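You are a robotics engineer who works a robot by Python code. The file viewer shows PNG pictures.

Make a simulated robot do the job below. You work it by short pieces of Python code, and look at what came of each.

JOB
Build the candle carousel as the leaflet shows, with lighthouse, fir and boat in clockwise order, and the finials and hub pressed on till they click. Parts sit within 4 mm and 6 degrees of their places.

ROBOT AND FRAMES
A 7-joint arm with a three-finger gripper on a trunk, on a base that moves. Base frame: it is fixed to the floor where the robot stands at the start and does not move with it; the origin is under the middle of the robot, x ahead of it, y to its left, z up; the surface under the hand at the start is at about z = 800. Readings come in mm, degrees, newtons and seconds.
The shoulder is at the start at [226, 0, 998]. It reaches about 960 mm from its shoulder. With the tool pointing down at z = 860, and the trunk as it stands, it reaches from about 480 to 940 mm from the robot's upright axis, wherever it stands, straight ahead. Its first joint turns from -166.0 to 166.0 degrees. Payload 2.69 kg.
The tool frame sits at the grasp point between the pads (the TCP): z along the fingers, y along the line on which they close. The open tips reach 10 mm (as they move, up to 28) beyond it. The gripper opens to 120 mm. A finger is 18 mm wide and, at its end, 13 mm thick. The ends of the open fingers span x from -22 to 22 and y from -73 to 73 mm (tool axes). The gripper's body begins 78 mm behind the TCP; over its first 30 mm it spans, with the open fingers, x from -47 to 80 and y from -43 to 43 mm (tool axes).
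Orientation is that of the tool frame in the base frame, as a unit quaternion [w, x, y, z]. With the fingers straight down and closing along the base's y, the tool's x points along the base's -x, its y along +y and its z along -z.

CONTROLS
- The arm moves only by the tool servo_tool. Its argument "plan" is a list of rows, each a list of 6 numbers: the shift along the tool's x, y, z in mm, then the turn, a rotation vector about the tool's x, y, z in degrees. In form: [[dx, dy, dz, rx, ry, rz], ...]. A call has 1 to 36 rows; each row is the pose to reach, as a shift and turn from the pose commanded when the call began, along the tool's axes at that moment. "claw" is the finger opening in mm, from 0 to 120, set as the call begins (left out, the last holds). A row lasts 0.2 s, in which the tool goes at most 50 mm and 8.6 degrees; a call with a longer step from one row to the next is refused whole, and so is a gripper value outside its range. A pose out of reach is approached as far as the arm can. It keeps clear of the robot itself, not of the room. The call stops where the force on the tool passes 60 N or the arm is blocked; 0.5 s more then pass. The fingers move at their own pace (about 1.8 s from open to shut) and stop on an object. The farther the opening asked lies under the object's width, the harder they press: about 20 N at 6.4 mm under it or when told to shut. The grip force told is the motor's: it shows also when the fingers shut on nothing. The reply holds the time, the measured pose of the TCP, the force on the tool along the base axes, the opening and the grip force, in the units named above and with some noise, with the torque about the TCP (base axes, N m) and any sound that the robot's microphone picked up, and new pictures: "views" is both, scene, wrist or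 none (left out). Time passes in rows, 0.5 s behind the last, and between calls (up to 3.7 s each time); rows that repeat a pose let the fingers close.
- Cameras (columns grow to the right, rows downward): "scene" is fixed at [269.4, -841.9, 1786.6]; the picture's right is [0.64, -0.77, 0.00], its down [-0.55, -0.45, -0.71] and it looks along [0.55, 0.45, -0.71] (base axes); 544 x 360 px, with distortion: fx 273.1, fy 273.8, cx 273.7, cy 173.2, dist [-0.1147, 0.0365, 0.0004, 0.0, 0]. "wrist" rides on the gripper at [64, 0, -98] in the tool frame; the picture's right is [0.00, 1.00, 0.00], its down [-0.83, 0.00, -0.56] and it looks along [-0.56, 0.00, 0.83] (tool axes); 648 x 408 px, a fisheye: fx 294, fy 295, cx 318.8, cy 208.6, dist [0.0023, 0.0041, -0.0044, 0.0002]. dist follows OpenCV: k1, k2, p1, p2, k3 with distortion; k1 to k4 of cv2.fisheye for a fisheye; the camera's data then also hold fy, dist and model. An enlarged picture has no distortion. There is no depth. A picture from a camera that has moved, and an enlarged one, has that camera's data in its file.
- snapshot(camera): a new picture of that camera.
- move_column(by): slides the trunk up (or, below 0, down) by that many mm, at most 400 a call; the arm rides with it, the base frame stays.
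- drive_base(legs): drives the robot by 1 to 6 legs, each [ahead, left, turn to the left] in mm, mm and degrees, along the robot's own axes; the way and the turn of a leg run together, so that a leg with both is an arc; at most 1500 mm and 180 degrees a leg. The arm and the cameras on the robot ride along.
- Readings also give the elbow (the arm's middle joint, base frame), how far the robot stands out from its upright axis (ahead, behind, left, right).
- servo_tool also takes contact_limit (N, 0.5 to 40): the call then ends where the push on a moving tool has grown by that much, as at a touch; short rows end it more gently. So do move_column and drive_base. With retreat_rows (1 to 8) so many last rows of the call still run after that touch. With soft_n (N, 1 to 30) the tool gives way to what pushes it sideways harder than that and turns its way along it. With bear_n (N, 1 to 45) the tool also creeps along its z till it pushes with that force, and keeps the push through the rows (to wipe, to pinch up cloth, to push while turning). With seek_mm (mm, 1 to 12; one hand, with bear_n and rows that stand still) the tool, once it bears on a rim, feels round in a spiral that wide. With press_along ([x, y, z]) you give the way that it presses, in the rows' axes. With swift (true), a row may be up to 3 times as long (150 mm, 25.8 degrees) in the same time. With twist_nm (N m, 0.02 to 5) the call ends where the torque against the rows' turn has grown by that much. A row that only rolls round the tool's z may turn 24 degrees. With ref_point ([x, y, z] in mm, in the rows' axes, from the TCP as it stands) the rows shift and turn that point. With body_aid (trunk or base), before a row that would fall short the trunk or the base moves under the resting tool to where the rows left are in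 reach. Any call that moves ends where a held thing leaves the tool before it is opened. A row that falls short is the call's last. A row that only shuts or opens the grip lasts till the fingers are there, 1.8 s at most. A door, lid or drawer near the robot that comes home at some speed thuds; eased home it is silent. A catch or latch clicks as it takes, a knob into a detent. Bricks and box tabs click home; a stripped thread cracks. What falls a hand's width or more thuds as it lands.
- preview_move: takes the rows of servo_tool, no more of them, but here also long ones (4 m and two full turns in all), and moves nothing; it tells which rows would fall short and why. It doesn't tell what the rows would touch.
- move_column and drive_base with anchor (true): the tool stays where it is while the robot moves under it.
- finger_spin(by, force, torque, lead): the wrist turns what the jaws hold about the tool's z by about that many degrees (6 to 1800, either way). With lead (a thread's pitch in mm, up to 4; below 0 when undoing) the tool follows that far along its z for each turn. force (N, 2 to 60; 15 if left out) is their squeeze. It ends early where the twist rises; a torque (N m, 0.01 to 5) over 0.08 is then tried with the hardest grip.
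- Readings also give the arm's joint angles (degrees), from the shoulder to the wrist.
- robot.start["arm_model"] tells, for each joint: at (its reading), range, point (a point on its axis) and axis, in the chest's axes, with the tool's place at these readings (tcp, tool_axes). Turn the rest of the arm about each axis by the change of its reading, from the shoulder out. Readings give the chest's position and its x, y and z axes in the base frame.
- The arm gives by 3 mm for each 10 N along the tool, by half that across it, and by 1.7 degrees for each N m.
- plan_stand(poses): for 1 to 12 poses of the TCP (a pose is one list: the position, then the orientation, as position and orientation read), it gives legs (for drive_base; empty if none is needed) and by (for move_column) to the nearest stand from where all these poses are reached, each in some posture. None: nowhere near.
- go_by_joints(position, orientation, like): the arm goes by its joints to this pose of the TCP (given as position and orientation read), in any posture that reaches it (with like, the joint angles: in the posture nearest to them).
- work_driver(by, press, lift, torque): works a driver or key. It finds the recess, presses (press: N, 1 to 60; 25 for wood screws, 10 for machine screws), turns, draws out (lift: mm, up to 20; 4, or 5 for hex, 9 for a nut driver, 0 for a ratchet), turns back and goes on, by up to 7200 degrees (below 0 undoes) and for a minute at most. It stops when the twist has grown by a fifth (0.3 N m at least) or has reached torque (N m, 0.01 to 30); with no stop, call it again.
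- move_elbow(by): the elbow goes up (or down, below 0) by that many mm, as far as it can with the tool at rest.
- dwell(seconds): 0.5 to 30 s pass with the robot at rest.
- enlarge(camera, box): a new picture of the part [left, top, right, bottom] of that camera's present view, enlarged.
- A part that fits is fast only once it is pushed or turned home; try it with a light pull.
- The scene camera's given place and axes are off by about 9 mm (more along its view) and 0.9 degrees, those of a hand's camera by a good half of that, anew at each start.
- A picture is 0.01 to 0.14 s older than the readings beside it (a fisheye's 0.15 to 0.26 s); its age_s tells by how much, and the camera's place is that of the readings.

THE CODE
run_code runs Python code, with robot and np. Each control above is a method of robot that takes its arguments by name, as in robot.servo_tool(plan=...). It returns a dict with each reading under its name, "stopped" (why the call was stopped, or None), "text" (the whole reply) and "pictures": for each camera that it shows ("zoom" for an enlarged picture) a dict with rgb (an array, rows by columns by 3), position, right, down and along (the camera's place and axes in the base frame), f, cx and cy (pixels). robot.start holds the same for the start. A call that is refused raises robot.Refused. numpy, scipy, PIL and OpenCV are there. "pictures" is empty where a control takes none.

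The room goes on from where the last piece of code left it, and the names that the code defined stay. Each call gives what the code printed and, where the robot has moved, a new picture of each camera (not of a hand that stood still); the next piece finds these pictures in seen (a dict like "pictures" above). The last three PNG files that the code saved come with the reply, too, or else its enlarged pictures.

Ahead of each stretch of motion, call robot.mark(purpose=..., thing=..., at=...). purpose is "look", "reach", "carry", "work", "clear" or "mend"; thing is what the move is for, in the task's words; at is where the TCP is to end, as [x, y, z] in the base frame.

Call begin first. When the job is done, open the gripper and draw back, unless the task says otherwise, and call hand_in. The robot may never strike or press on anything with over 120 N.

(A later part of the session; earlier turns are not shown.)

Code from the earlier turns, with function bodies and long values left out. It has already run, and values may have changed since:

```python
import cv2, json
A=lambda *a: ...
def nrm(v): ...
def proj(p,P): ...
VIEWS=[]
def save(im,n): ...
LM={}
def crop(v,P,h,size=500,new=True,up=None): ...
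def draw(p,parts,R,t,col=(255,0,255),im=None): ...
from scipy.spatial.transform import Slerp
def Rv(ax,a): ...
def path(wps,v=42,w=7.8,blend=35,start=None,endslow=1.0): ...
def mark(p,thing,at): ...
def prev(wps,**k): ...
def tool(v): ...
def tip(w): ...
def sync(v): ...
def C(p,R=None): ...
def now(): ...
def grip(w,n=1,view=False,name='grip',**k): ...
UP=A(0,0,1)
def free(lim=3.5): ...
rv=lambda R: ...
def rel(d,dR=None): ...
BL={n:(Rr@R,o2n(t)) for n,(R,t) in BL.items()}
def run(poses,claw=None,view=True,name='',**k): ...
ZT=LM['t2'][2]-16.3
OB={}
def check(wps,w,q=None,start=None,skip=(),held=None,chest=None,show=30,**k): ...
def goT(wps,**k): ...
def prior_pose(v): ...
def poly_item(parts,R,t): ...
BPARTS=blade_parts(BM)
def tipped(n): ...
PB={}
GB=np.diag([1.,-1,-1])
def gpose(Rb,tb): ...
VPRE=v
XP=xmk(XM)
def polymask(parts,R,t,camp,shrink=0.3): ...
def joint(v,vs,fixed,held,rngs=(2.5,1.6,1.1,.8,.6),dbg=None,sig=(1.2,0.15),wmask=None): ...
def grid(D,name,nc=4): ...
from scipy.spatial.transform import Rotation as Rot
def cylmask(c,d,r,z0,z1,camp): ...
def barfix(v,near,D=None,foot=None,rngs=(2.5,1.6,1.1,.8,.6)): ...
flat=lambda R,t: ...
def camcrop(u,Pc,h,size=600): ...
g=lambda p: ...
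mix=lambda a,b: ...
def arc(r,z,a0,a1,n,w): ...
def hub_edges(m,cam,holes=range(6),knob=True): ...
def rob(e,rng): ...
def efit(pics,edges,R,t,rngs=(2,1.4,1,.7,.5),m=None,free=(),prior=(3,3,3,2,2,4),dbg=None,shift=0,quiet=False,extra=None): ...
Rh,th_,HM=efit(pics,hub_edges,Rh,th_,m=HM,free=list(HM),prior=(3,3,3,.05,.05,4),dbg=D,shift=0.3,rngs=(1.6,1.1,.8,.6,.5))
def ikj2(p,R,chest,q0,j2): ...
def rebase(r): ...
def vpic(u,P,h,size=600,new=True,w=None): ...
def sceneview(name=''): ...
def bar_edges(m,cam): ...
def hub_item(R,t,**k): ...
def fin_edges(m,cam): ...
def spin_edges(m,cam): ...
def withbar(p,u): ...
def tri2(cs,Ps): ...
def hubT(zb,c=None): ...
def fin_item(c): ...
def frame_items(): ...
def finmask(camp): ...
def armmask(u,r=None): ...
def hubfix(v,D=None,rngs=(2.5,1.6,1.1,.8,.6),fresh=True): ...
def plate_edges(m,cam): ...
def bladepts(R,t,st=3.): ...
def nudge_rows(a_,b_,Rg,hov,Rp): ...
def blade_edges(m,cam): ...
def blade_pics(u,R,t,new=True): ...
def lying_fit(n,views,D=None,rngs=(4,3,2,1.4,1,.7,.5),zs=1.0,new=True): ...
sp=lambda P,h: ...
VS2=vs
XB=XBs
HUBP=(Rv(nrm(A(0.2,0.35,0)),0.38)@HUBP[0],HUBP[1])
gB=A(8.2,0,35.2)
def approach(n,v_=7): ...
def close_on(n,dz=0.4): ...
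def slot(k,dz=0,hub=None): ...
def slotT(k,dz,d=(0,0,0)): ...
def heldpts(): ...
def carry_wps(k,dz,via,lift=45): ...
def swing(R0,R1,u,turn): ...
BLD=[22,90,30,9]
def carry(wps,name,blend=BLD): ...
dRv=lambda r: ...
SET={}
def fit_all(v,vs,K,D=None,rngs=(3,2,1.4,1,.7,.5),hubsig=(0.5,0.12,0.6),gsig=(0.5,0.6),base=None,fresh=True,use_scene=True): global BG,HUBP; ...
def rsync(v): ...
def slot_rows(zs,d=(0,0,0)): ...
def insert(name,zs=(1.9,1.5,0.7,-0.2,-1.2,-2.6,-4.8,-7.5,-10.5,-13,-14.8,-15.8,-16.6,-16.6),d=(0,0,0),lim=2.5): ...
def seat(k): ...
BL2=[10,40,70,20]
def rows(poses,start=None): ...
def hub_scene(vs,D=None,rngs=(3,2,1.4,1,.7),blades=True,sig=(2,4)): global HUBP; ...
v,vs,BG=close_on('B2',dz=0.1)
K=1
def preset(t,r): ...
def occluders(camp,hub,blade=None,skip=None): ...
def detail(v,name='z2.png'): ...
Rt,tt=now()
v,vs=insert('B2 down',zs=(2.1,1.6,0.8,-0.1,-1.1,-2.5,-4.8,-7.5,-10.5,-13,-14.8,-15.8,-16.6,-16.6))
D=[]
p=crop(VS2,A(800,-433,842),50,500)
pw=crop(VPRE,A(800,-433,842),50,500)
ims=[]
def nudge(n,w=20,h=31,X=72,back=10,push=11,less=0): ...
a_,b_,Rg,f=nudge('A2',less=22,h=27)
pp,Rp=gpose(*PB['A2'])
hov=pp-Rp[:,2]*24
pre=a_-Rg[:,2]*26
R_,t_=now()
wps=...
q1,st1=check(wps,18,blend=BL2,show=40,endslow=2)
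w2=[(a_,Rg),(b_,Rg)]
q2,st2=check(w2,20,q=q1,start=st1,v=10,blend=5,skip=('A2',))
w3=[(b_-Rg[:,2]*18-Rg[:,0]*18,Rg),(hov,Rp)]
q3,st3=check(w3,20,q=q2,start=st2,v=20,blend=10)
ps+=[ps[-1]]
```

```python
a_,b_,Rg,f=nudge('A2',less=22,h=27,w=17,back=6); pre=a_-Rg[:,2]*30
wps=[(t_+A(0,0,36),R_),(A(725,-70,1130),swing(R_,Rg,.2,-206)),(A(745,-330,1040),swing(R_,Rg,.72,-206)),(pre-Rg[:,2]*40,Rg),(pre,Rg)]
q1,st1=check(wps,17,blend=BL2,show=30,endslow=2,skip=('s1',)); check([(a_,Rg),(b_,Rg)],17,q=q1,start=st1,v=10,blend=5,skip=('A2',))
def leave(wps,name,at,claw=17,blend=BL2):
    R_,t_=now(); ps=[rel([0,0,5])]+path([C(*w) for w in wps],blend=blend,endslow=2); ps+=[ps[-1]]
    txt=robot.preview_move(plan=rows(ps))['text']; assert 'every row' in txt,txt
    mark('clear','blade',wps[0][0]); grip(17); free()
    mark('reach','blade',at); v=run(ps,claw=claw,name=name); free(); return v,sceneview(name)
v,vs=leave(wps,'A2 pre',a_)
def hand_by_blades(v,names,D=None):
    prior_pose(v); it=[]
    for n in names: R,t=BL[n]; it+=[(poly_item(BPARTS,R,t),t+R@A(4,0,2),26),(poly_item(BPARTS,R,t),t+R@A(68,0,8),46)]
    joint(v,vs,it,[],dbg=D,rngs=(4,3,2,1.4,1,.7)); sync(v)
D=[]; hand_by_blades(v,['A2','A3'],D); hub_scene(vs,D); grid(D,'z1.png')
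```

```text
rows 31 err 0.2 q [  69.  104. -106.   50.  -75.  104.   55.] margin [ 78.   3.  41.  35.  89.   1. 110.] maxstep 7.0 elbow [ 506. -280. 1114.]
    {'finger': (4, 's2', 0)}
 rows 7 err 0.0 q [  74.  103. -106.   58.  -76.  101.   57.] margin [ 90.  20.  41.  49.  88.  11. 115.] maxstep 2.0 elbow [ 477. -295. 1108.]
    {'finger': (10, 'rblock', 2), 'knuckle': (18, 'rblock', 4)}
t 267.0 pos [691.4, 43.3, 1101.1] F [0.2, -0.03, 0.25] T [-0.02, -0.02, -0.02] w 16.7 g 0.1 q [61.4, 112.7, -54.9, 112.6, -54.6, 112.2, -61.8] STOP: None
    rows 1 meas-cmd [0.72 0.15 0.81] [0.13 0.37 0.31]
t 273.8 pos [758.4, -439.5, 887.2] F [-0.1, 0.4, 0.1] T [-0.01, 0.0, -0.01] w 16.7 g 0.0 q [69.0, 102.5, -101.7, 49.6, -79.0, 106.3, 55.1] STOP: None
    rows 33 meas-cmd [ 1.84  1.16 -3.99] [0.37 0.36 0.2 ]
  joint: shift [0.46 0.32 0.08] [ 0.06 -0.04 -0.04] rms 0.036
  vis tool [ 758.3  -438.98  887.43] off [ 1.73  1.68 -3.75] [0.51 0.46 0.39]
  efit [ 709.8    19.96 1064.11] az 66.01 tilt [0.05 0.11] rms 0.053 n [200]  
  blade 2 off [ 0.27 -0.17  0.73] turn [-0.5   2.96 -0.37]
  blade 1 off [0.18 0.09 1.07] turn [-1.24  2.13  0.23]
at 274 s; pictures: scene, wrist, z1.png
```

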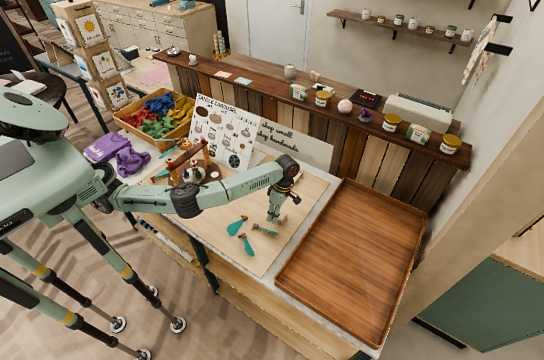

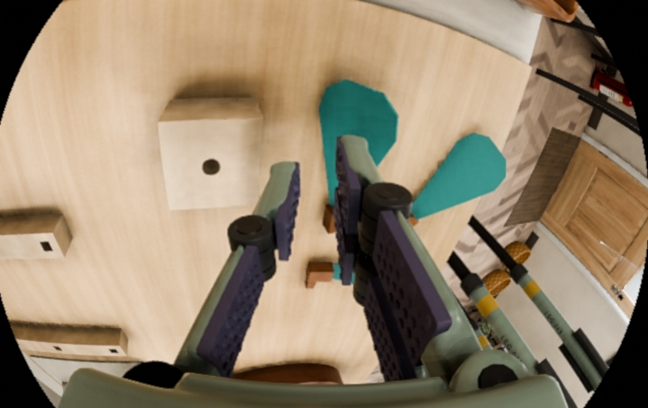

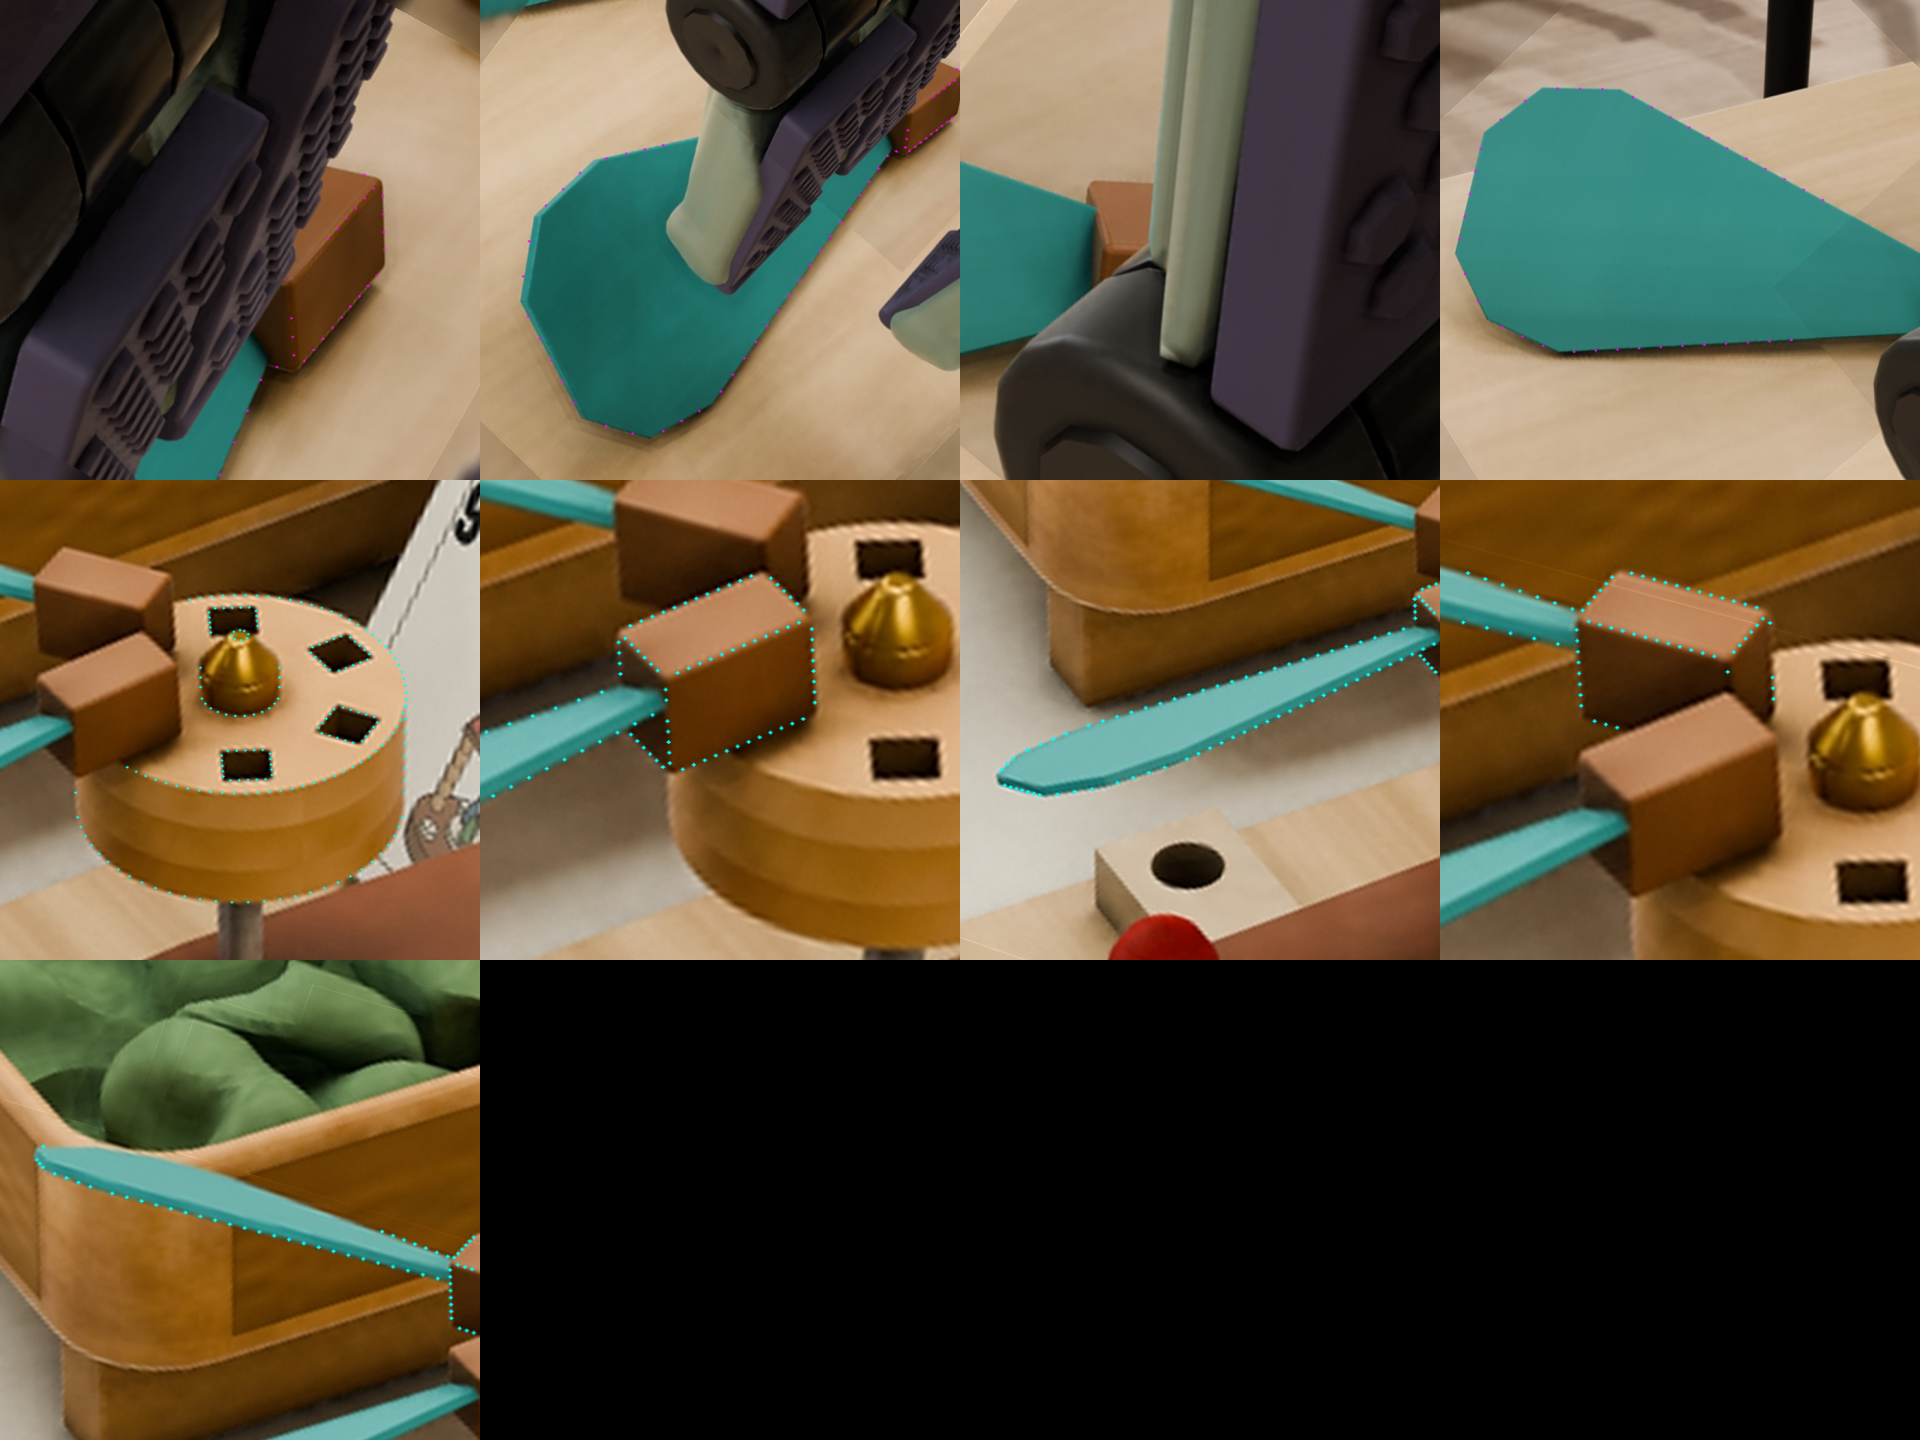

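```python
def tip_over(n,a_,b_,Rg,hd=22):
    pp,Rp=gpose(*PB[n]); hov=pp-Rp[:,2]*hd
    p1=path([C(a_+(b_-a_)*0.08,Rg),C(b_,Rg)],v=11,blend=5,endslow=1.5); st=(p1[-1][1],p1[-1][0]); X=Rg[:,0]
    p2=path([C(b_-Rg[:,2]*16-X*18,Slerp([0,1],Rot.from_matrix([Rg,Rp]))(.25).as_matrix()),C(hov+X*10-Rp[:,2]*3,Rp),C(hov,Rp)],v=22,blend=10,start=st,endslow=1.5); ps=p1+p2+[p2[-1]]
    txt=robot.preview_move(plan=rows(ps))['text']; assert 'every row' in txt,txt
    mark('work','blade',hov); v=run(ps,name=n+' hover'); free(); vs=sceneview(n+' hover')
    prior_pose(v); sync(v); R,t=PB[n]; crop(v,t,25,200); crop(v,t+R@A(70,0,8),50,200); crop(vs,t+R@A(48,0,3),72,200)
    grid([draw(crop(u,t+R@A(48,0,3),72,800),BPARTS,R,t) for u in (v,vs)],'z2.png'); return v,vs
v,vs=tip_over('A2',a_,b_,Rg)
D=[]; lying_fit('A2',[v],D,rngs=(6,4,3,2,1.4,1,.7,.5)); grid(D,'z1.png')
```

```text
t 277.0 pos [729.0, -389.8, 867.3] F [-0.3, -0.1, 0.8] T [-0.02, -0.01, -0.02] w 16.7 g 0.0 q [59.1, 105.4, -124.0, 49.3, -67.7, 114.4, 56.8] STOP: None
    rows 15 meas-cmd [ 1.51  2.28 -3.07] [0.42 0.26 0.18]
  vis tool [ 729.13 -390.38  867.23] off [ 1.64  1.7  -3.14] [0.49 0.32 0.42]
  efit [ 689.87 -382.17  825.37] az -78.73 tilt [36.23 -1.25] rms 0.085 n [56, 65]  
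   up [-0.18 -0.6   0.77] height err 1.19
at 277 s; pictures: scene, wrist, z2.png, z1.png
```

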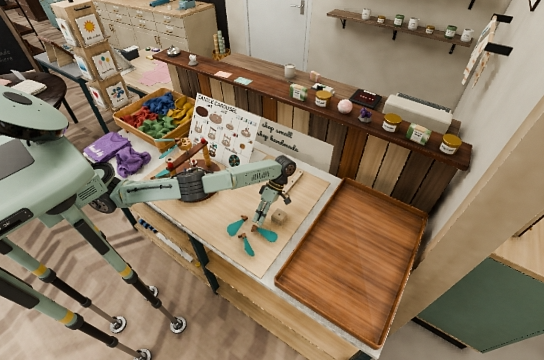

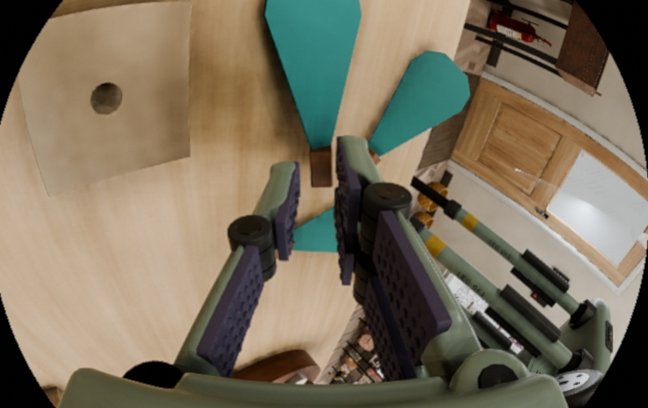

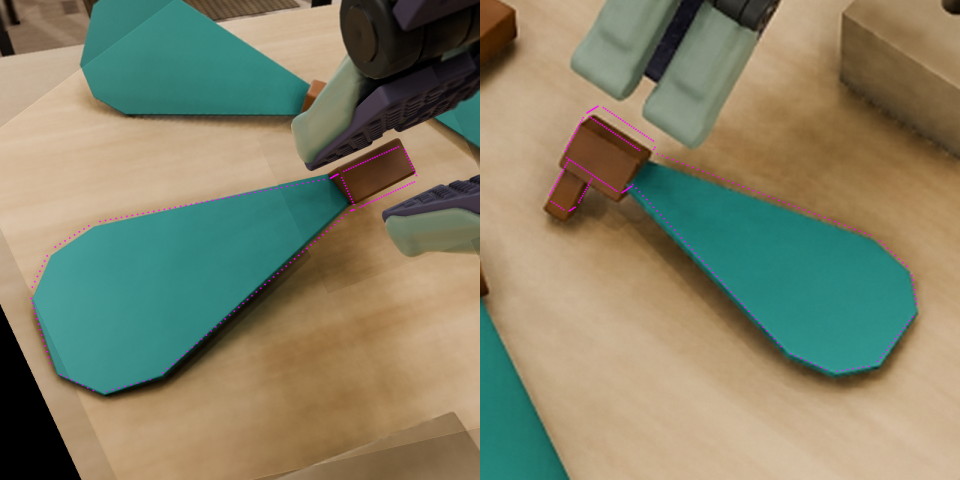

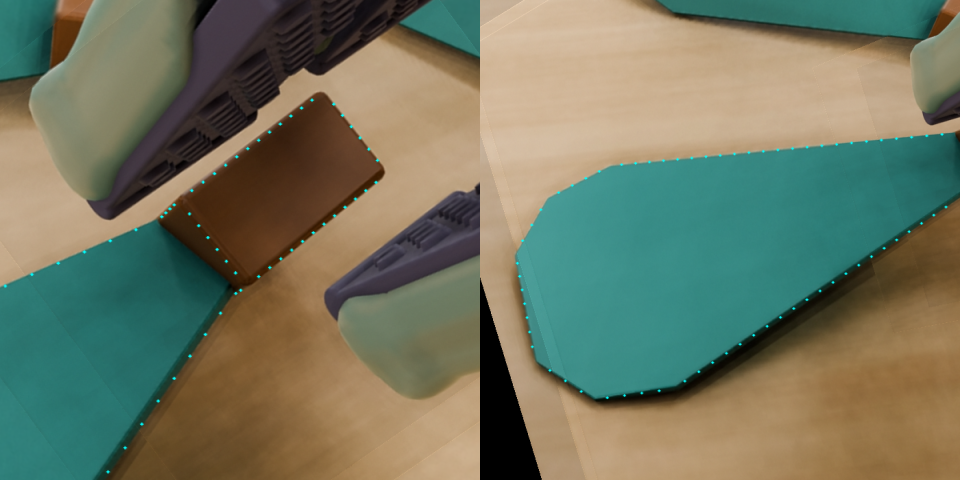

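```python
Rw_,tw_=PB['A2']; D=[]; R,t=lying_fit('A2',[vs],D,zs=0.2); print('wrist - scene',(tw_-t)@R,rv(R.T@Rw_))
hand_by_blades(v,['A2','A3'],D); grid(D,'z2.png',3)
def approach(n,v_=7,others=()):
    pp,Rp=gpose(*PB[n]); mark('reach','blade',pp); R_,t_=now(); s=max(6,-(t_-pp)@Rp[:,2]-8)
    v=goT([(pp-Rp[:,2]*s,Rp),(pp,Rp)],v=v_,blend=4,contact_limit=3,hold=1,claw=20,name=n+' at'); free(); D=[]
    hand_by_blades(v,[n,*others],D); R,t=PB[n]; Rt,tt=tool(v); print('hand in the blade frame, off by',(tt-t)@R-gB,rv(R.T@Rt@GB.T))
    vs_=sceneview(n+' at'); grid(D[:2]+[crop(v,t+R@A(8,0,8),35,480)['rgb'],draw(crop(vs_,t+R@A(8,0,8),35,480),BPARTS,R,t)],'z1.png'); return v
gB=A(8.0,0,35.4)
v=approach('A2',others=['A3'])
```

```text
efit [ 687.49 -383.63  824.17] az -77.83 tilt [36.4 -0. ] rms 0.047 n [93, 76]  
   up [-0.17 -0.61  0.77] height err -0.01
wrist - scene [-1.12  1.43  2.44] [ 0.54  1.15 -0.23]
  joint: shift [-1.62 -1.38 -0.52] [-0.02 -0.08 -0.04] rms 0.091
  vis tool [ 727.51 -391.76  866.71] off [ 0.02  0.32 -3.66] [0.47 0.23 0.38]
t 278.6 pos [711.2, -389.7, 851.2] F [0.1, 0.3, 0.5] T [0.02, 0.03, 0.0] w 19.6 g 0.1 q [62.8, 106.1, -123.6, 56.4, -67.7, 111.3, 58.0] STOP: None
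    rows 7 meas-cmd [-0.42  1.95 -2.61] [0.24 0.42 0.24]
  joint: shift [-1.37 -0.51 -0.26] [-0.   -0.13  0.  ] rms 0.077
  vis tool [ 710.78 -390.22  849.92] off [-0.84  1.44 -3.89] [0.33 0.22 0.38]
hand in the blade frame, off by [-1.22 -0.2  -0.73] [-0.02 -0.11 -0.09]
at 279 s; pictures: scene, wrist, z2.png, z1.png
```

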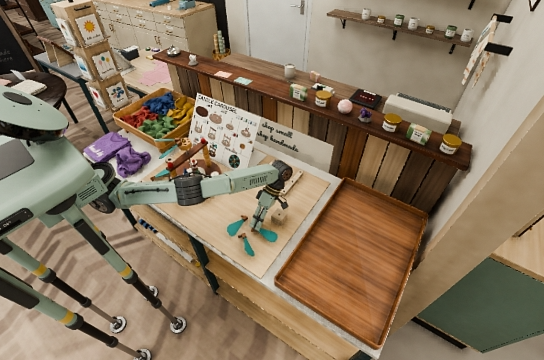

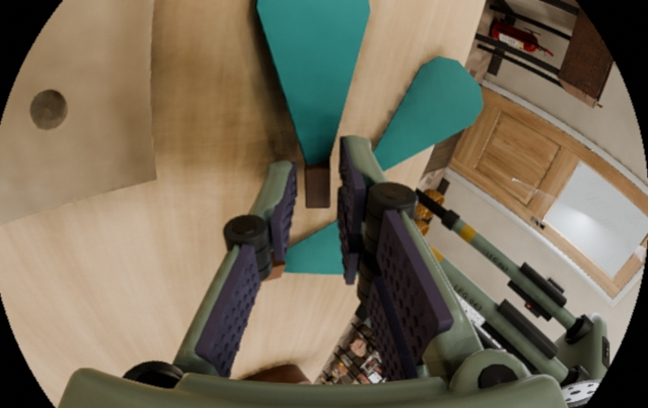

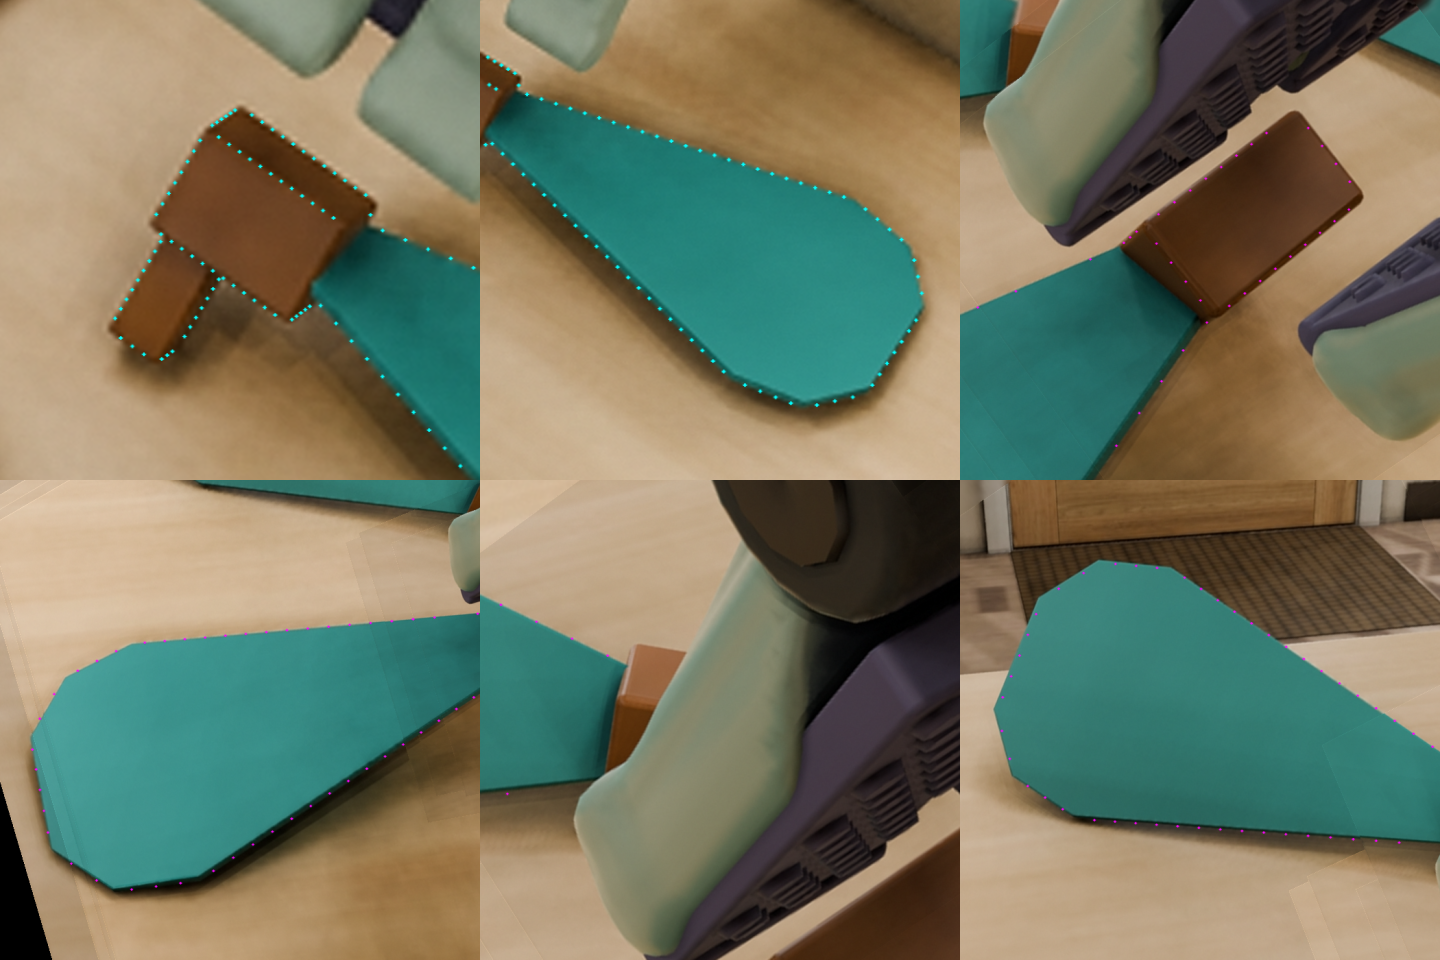

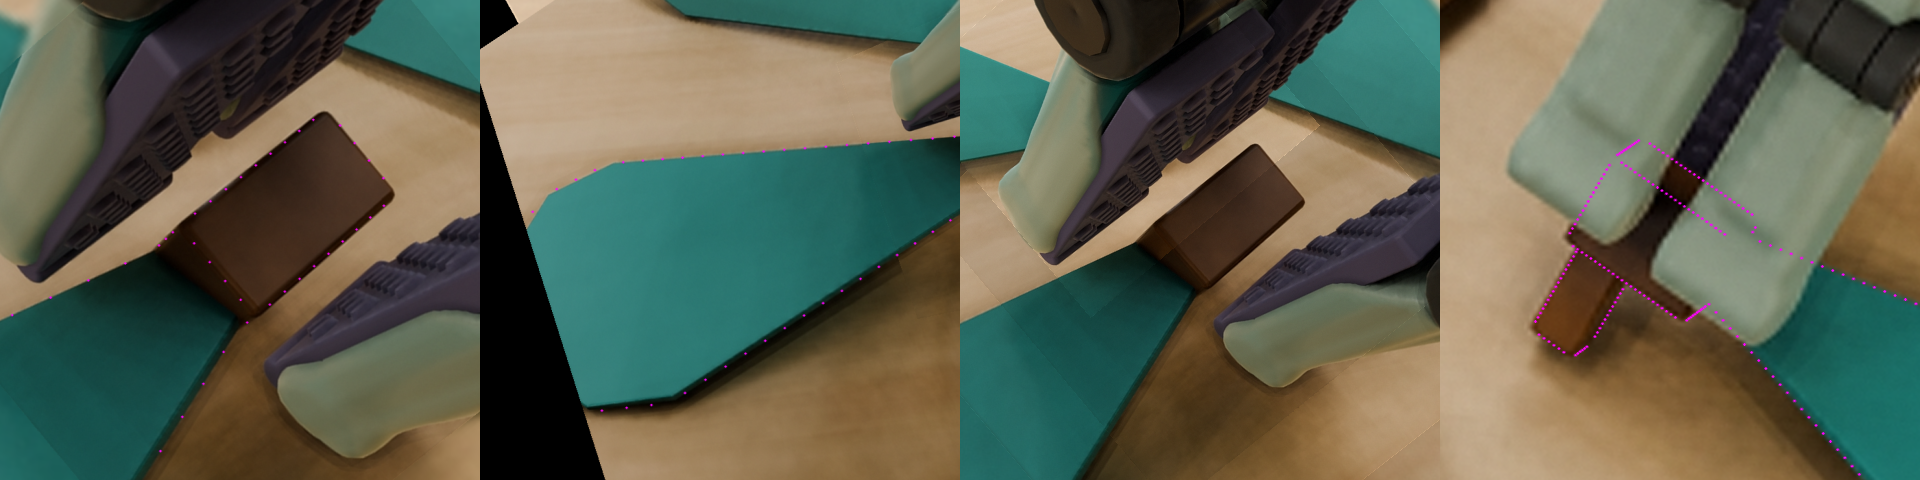

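```python
Rsc,tsc=PB['A2']; D=[]; R,t=lying_fit('A2',[v],D,zs=3); Rt,tt=tool(v); print('wrist only',(tt-t)@R); PB['A2']=BL['A2']=(Rsc,tsc)
e1=(tt-tsc)@Rsc; e2=(tt-t)@R; d=gB-(e1+e2)/2; print(d)
v=run([rel(Rsc@d)]*5,claw=2,name='A2 grip'); vs=sceneview('A2 grip')
R,t=lying_fit('A2',[vs],D,zs=0.3); hand_by_blades(v,['A2','A3']); Rt,tt=tool(v); print('two cameras',(tt-t)@R,rv(R.T@Rt@GB.T))
R,t=lying_fit('A2',[v],D,zs=3); print('wrist only',(tt-t)@R,rv(R.T@Rt@GB.T)); BG=(Rt.T@R,(t-tt)@Rt); grid(D[2:],'z1.png')
OB.pop('A2'); K=0
preset((2.2,0.8,-2.7),(0.35,0.35,0.2)); R_,t_=now(); Pt,Rt2=slotT(K,5); print(Pt,np.degrees(np.arctan2(Rt2[1,0],Rt2[0,0])))
wps=[(t_+A(10,0,45),R_),(A(770,-230,1085),swing(R_,Rt2,.5,144)),(Pt+A(25,-55,24),swing(R_,Rt2,.93,144)),(Pt+A(0,0,18),Rt2),(Pt,Rt2)]
check(wps,12.4,held=heldpts(),skip=('table',),blend=BLD,show=50,v=40,endslow=2.5); prev([C(*w) for w in wps],blend=BLD,v=40)
```

```text
efit [ 687.19 -382.98  823.7 ] az -78.78 tilt [36.39 -1.17] rms 0.077 n [55, 56]  
   up [-0.18 -0.61  0.77] height err -0.48
wrist only [ 6.7  -0.21 35.37]
[1.26 0.2  0.38]
t 279.7 pos [712.3, -390.5, 850.3] F [-0.03, -0.01, -0.21] T [-0.02, 0.02, 0.0] w 11.9 g 19.8 q [62.5, 105.9, -123.6, 55.7, -67.8, 111.5, 57.6] STOP: None
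    rows 5 meas-cmd [ 0.03  2.31 -3.46] [0.44 0.26 0.25]
  efit [ 688.03 -383.87  824.2 ] az -77.49 tilt [36.76  0.05] rms 0.04 n [26, 59]  
   up [-0.18 -0.62  0.77] height err 0.02
  joint: shift [-0.07  0.08 -0.61] [0.04 0.   0.02] rms 0.061
  vis tool [ 713.07 -391.01  850.07] off [ 0.8   1.8  -3.69] [0.47 0.36 0.44]
two cameras [ 7.62  0.53 35.9 ] [ 0.33 -0.08 -0.44]
  efit [ 689.07 -383.2   823.73] az -78.7 tilt [36.64 -0.48] rms 0.05 n [20, 51]  
   up [-0.17 -0.62  0.77] height err -0.46
wrist only [ 7.67 -0.38 35.67] [ 0.05 -0.55  0.71]
[ 721.85   46.1  1120.57] 66.71906060795766
 rows 25 err 0.1 q [ 63. 120. -60. 105. -51. 106. -10.] margin [ 85.   0.  23.  42.  95.   0. 115.] maxstep 7.0 elbow [ 510. -221. 1231.]
    {'held': (5, 'hub', 24), 'finger': (12, 's1', 24), 'link': (27, 'rblock', 0), 'knuckle': (28, 'rblock', 0), 'body': (40, 'rblock', 0), 'camera': (49, 'rblock', 0)}
23 every row is in reach
at 280 s; pictures: scene, wrist, z1.png
```

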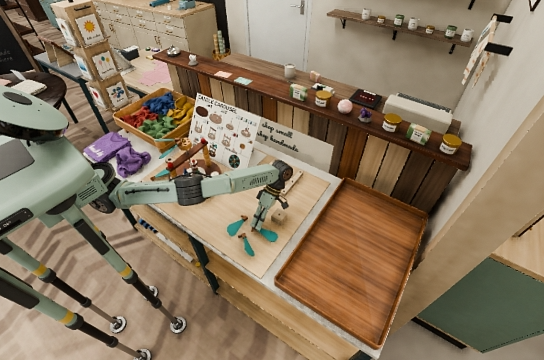

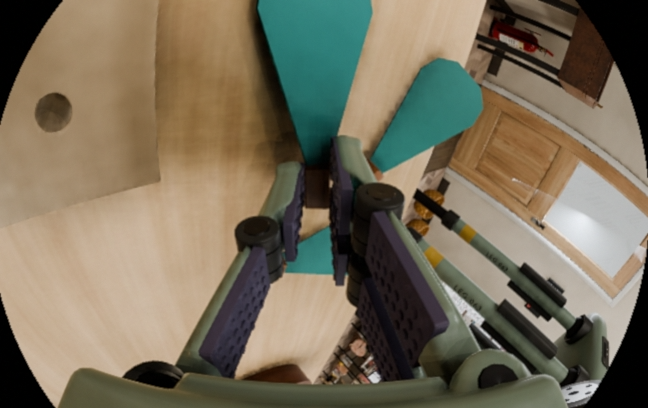

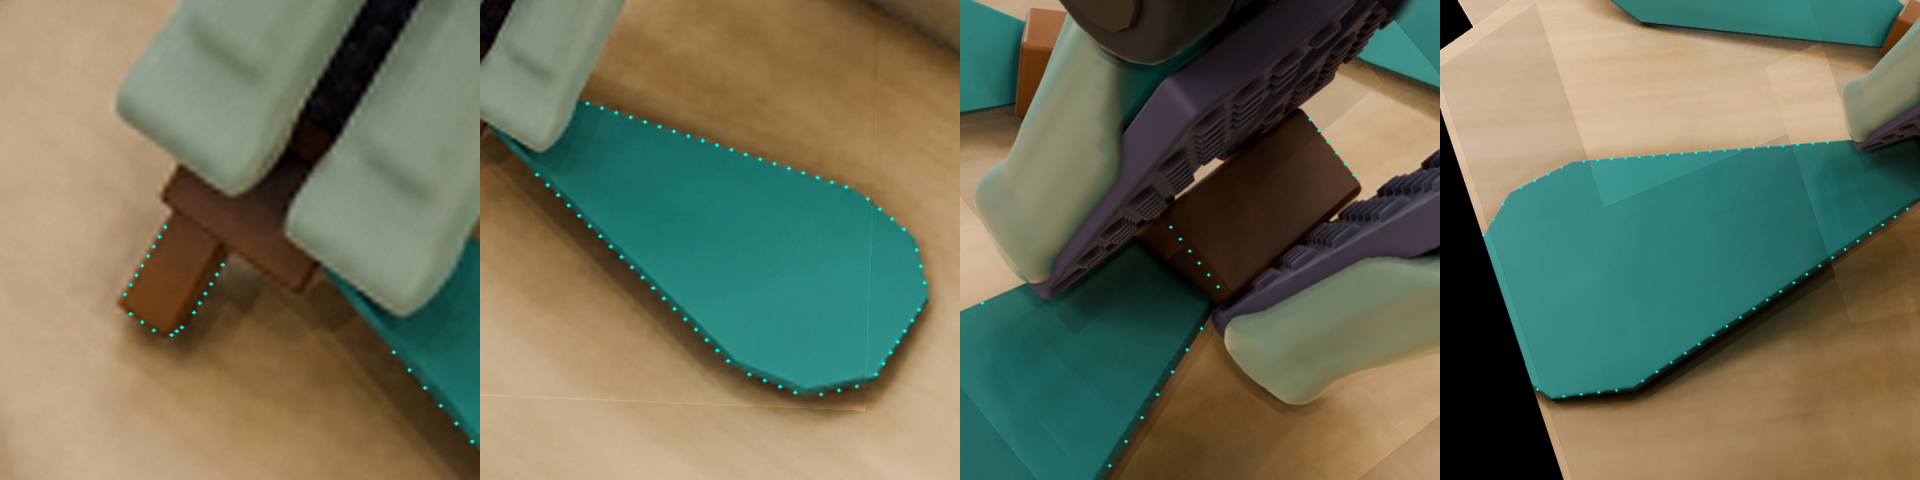

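```python
v,vs=carry(wps,'A2 over')
def look(v,vs,**k):
    Rt,tt=now(); crop(v,HUBP[1]+Rt@A(-10,0,-6),13,100); crop(v,tt+Rt@A(0,0,20),14,100)
    D=[]; e=fit_all(v,vs,K,D,**k); sync(v); Rs,ts=slot(K,-15.85); Rt,tt=tool(v)
    grid(D[-7:]+[draw(crop(vs,ts+A(0,0,10),45,480),BPARTS,Rt@BG[0],tt+Rt@BG[1])],'z1.png'); detail(v); return e
e=look(v,vs,gsig=(1.2,1))
```

```text
t 286.1 pos [720.2, 44.7, 1124.8] F [-0.34, 0.01, 0.0] T [0.03, -0.02, 0.01] w 11.9 g 20.3 q [59.2, 114.4, -56.0, 104.4, -54.7, 112.6, -6.3] STOP: None
    rows 29 meas-cmd [ 0.55 -0.6   1.53] [0.48 0.7  0.07]
  pnp ['tnl', 'tfr', 'k1', 'k2', 'k4'] ['tfl:rej'] d [ 0.32  0.21 -1.01 -0.1   0.01 -0.04] res [0.08 0.07 0.01 0.08 0.06]
  tool [ 0.33  0.15 -1.21 -0.14  0.07  0.01] hub [ 709.38   19.46 1064.13] 65.98 in hand [ 0.09  0.    0.23  0.72 -1.33  0.29] [ 8.16 -0.72 35.43] rms 0.084
  PEG TIP from the hole (out, ccw, up) [-0.11 -1.81  8.08] turn [-0.56 -0.91  0.46]
  vis tool [ 722.65   44.52 1123.59] off [ 3.   -0.78  0.32] [0.27 0.74 0.34]
at 286 s; pictures: scene, wrist, z1.png, z2.png
```

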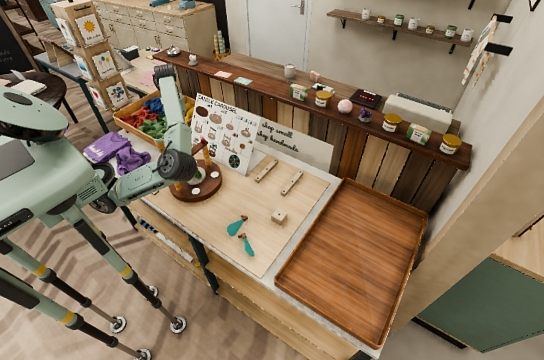

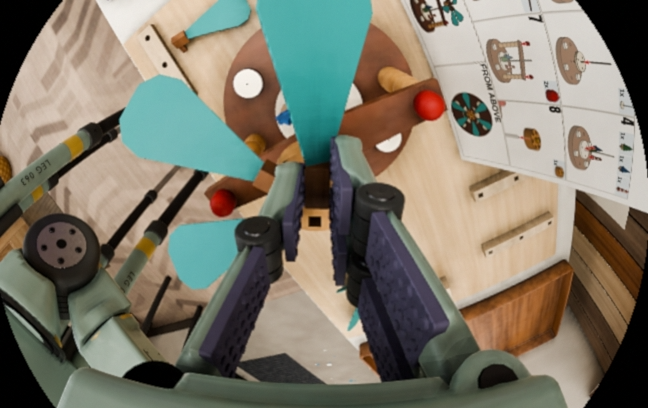

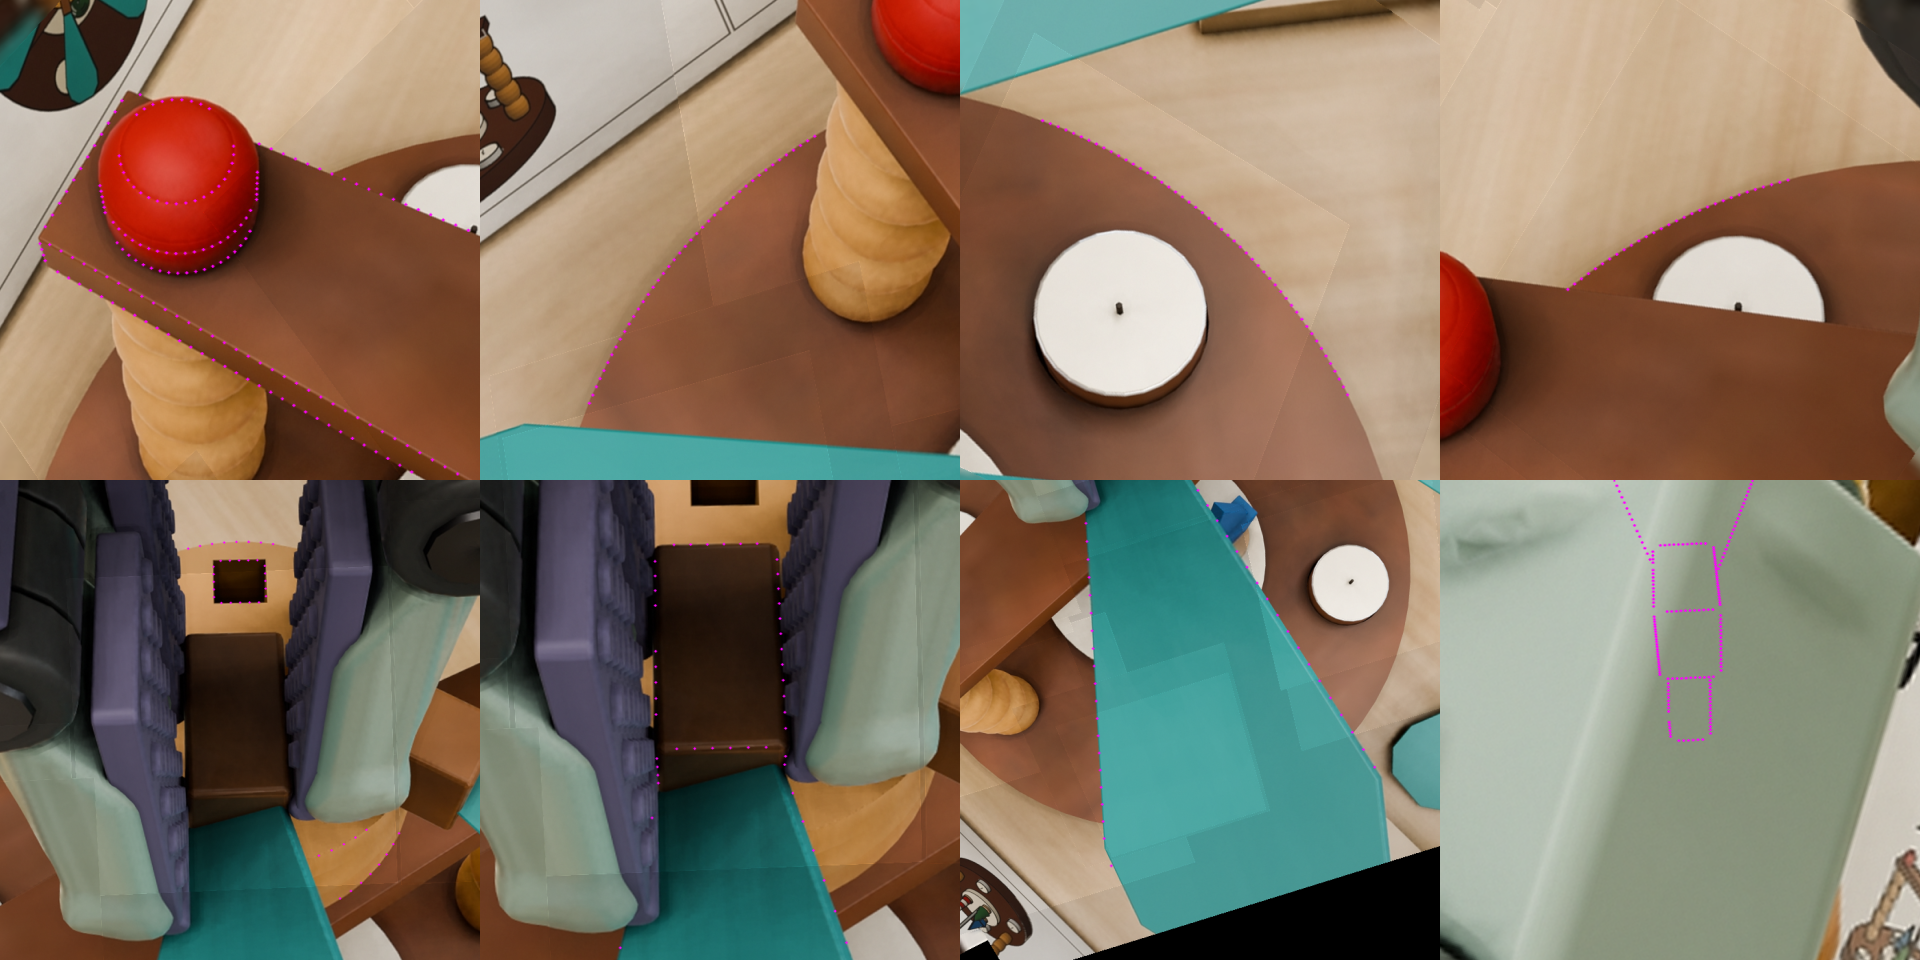

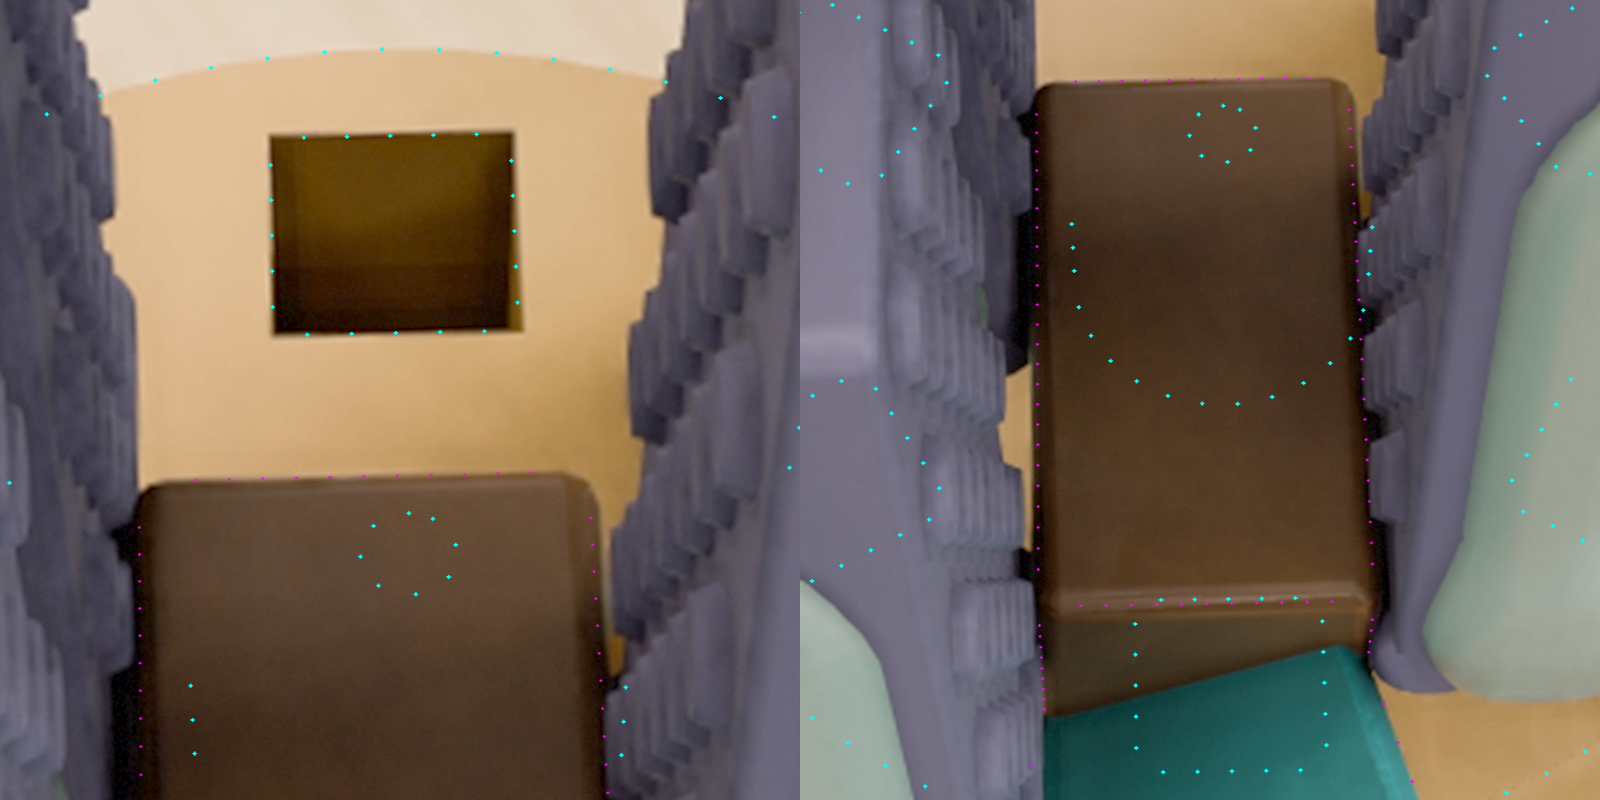

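```python
def inhand(G): return (-G[1]@G[0]).round(2),rv(G[0].T@GB.T).round(2)
def same(a,b,name='z1.png'):
    ims=[]; Rt,tt=tool(b)
    for P,h in ((A(0,0,20),16),(A(70,0,26),32)):
        Pc=(tt+Rt@P-b.t)@b.R; pa,pb=camcrop(a,Pc,h,800),camcrop(b,Pc,h,800)
        f=lambda p:(lambda im:np.clip((im[...,1]+im[...,2]-2*im[...,0])/(im.sum(2)+30)*300+80,0,255) if h>20 else 255*(im.mean(2)/255)**.5)(p['rgb'].astype(np.float32))
        ims.append(np.stack([f(pa),f(pb),f(pb)],-1).astype(np.uint8))
    save(np.hstack(ims),name)
vg=[u for u in VIEWS if u.name=='A2 grip' and u.cam=='wrist'][-1]; same(vg,v); print(inhand(BG))
```

```text
(array([ 8.16, -0.72, 35.43]), array([0.97, 0.64, 0.41]))
at 286 s; pictures: z1.png
```

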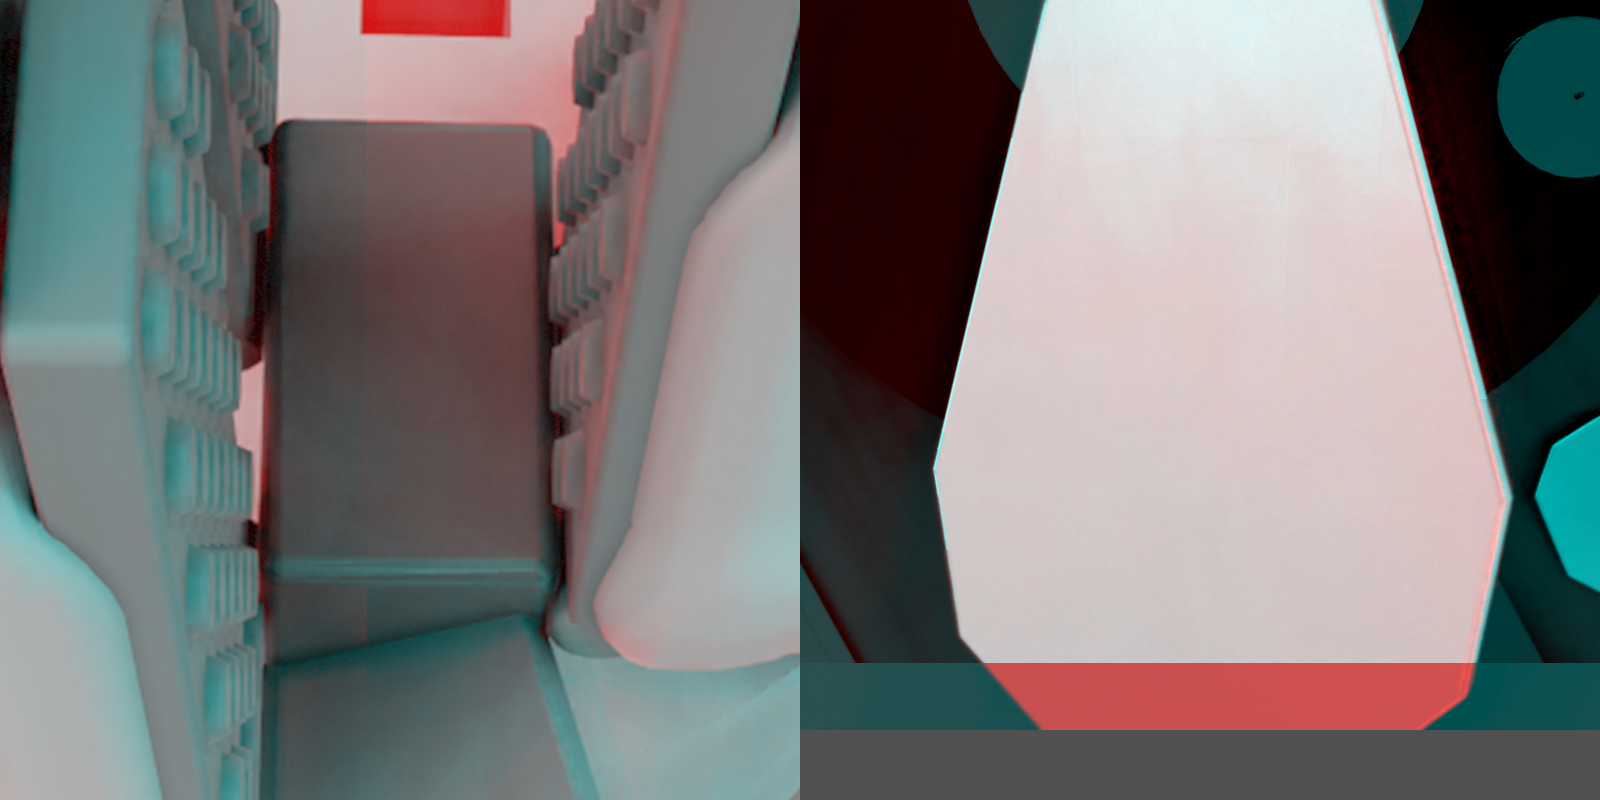

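```python
mkname=[n for n,f in globals().items() if callable(f) and n.startswith(('mk','blade','bmk'))]; print(mkname)
wv=lambda n:[u for u in VIEWS if u.name==n and u.cam=='wrist'][-1]
def toolcrop(u,P,h,size=800):
    """picture in tool axes, so that held things can be compared between views"""
    Rt,tt=tool(u); p=crop(u,tt+Rt@P,h,size,up=-Rt[:,0]); q=dict(p); q['position']=(p['position']-tt)@Rt
    for k in('right','down','along'): q[k]=p[k]@Rt
    return q
ims=[]
for n in ('B3 near','B2 near','A2 over'):
    u=wv(n); ims.append(np.vstack([(255*(toolcrop(u,P,h,600)['rgb']/255)**.7).astype(np.uint8) for P,h in((A(2,0,21),15),(A(66,0,26),34))]))
save(np.hstack(ims),'z1.png')
```

```text
['blade_parts', 'bladepts', 'blade_edges', 'blade_pics']
at 286 s; pictures: z1.png
```

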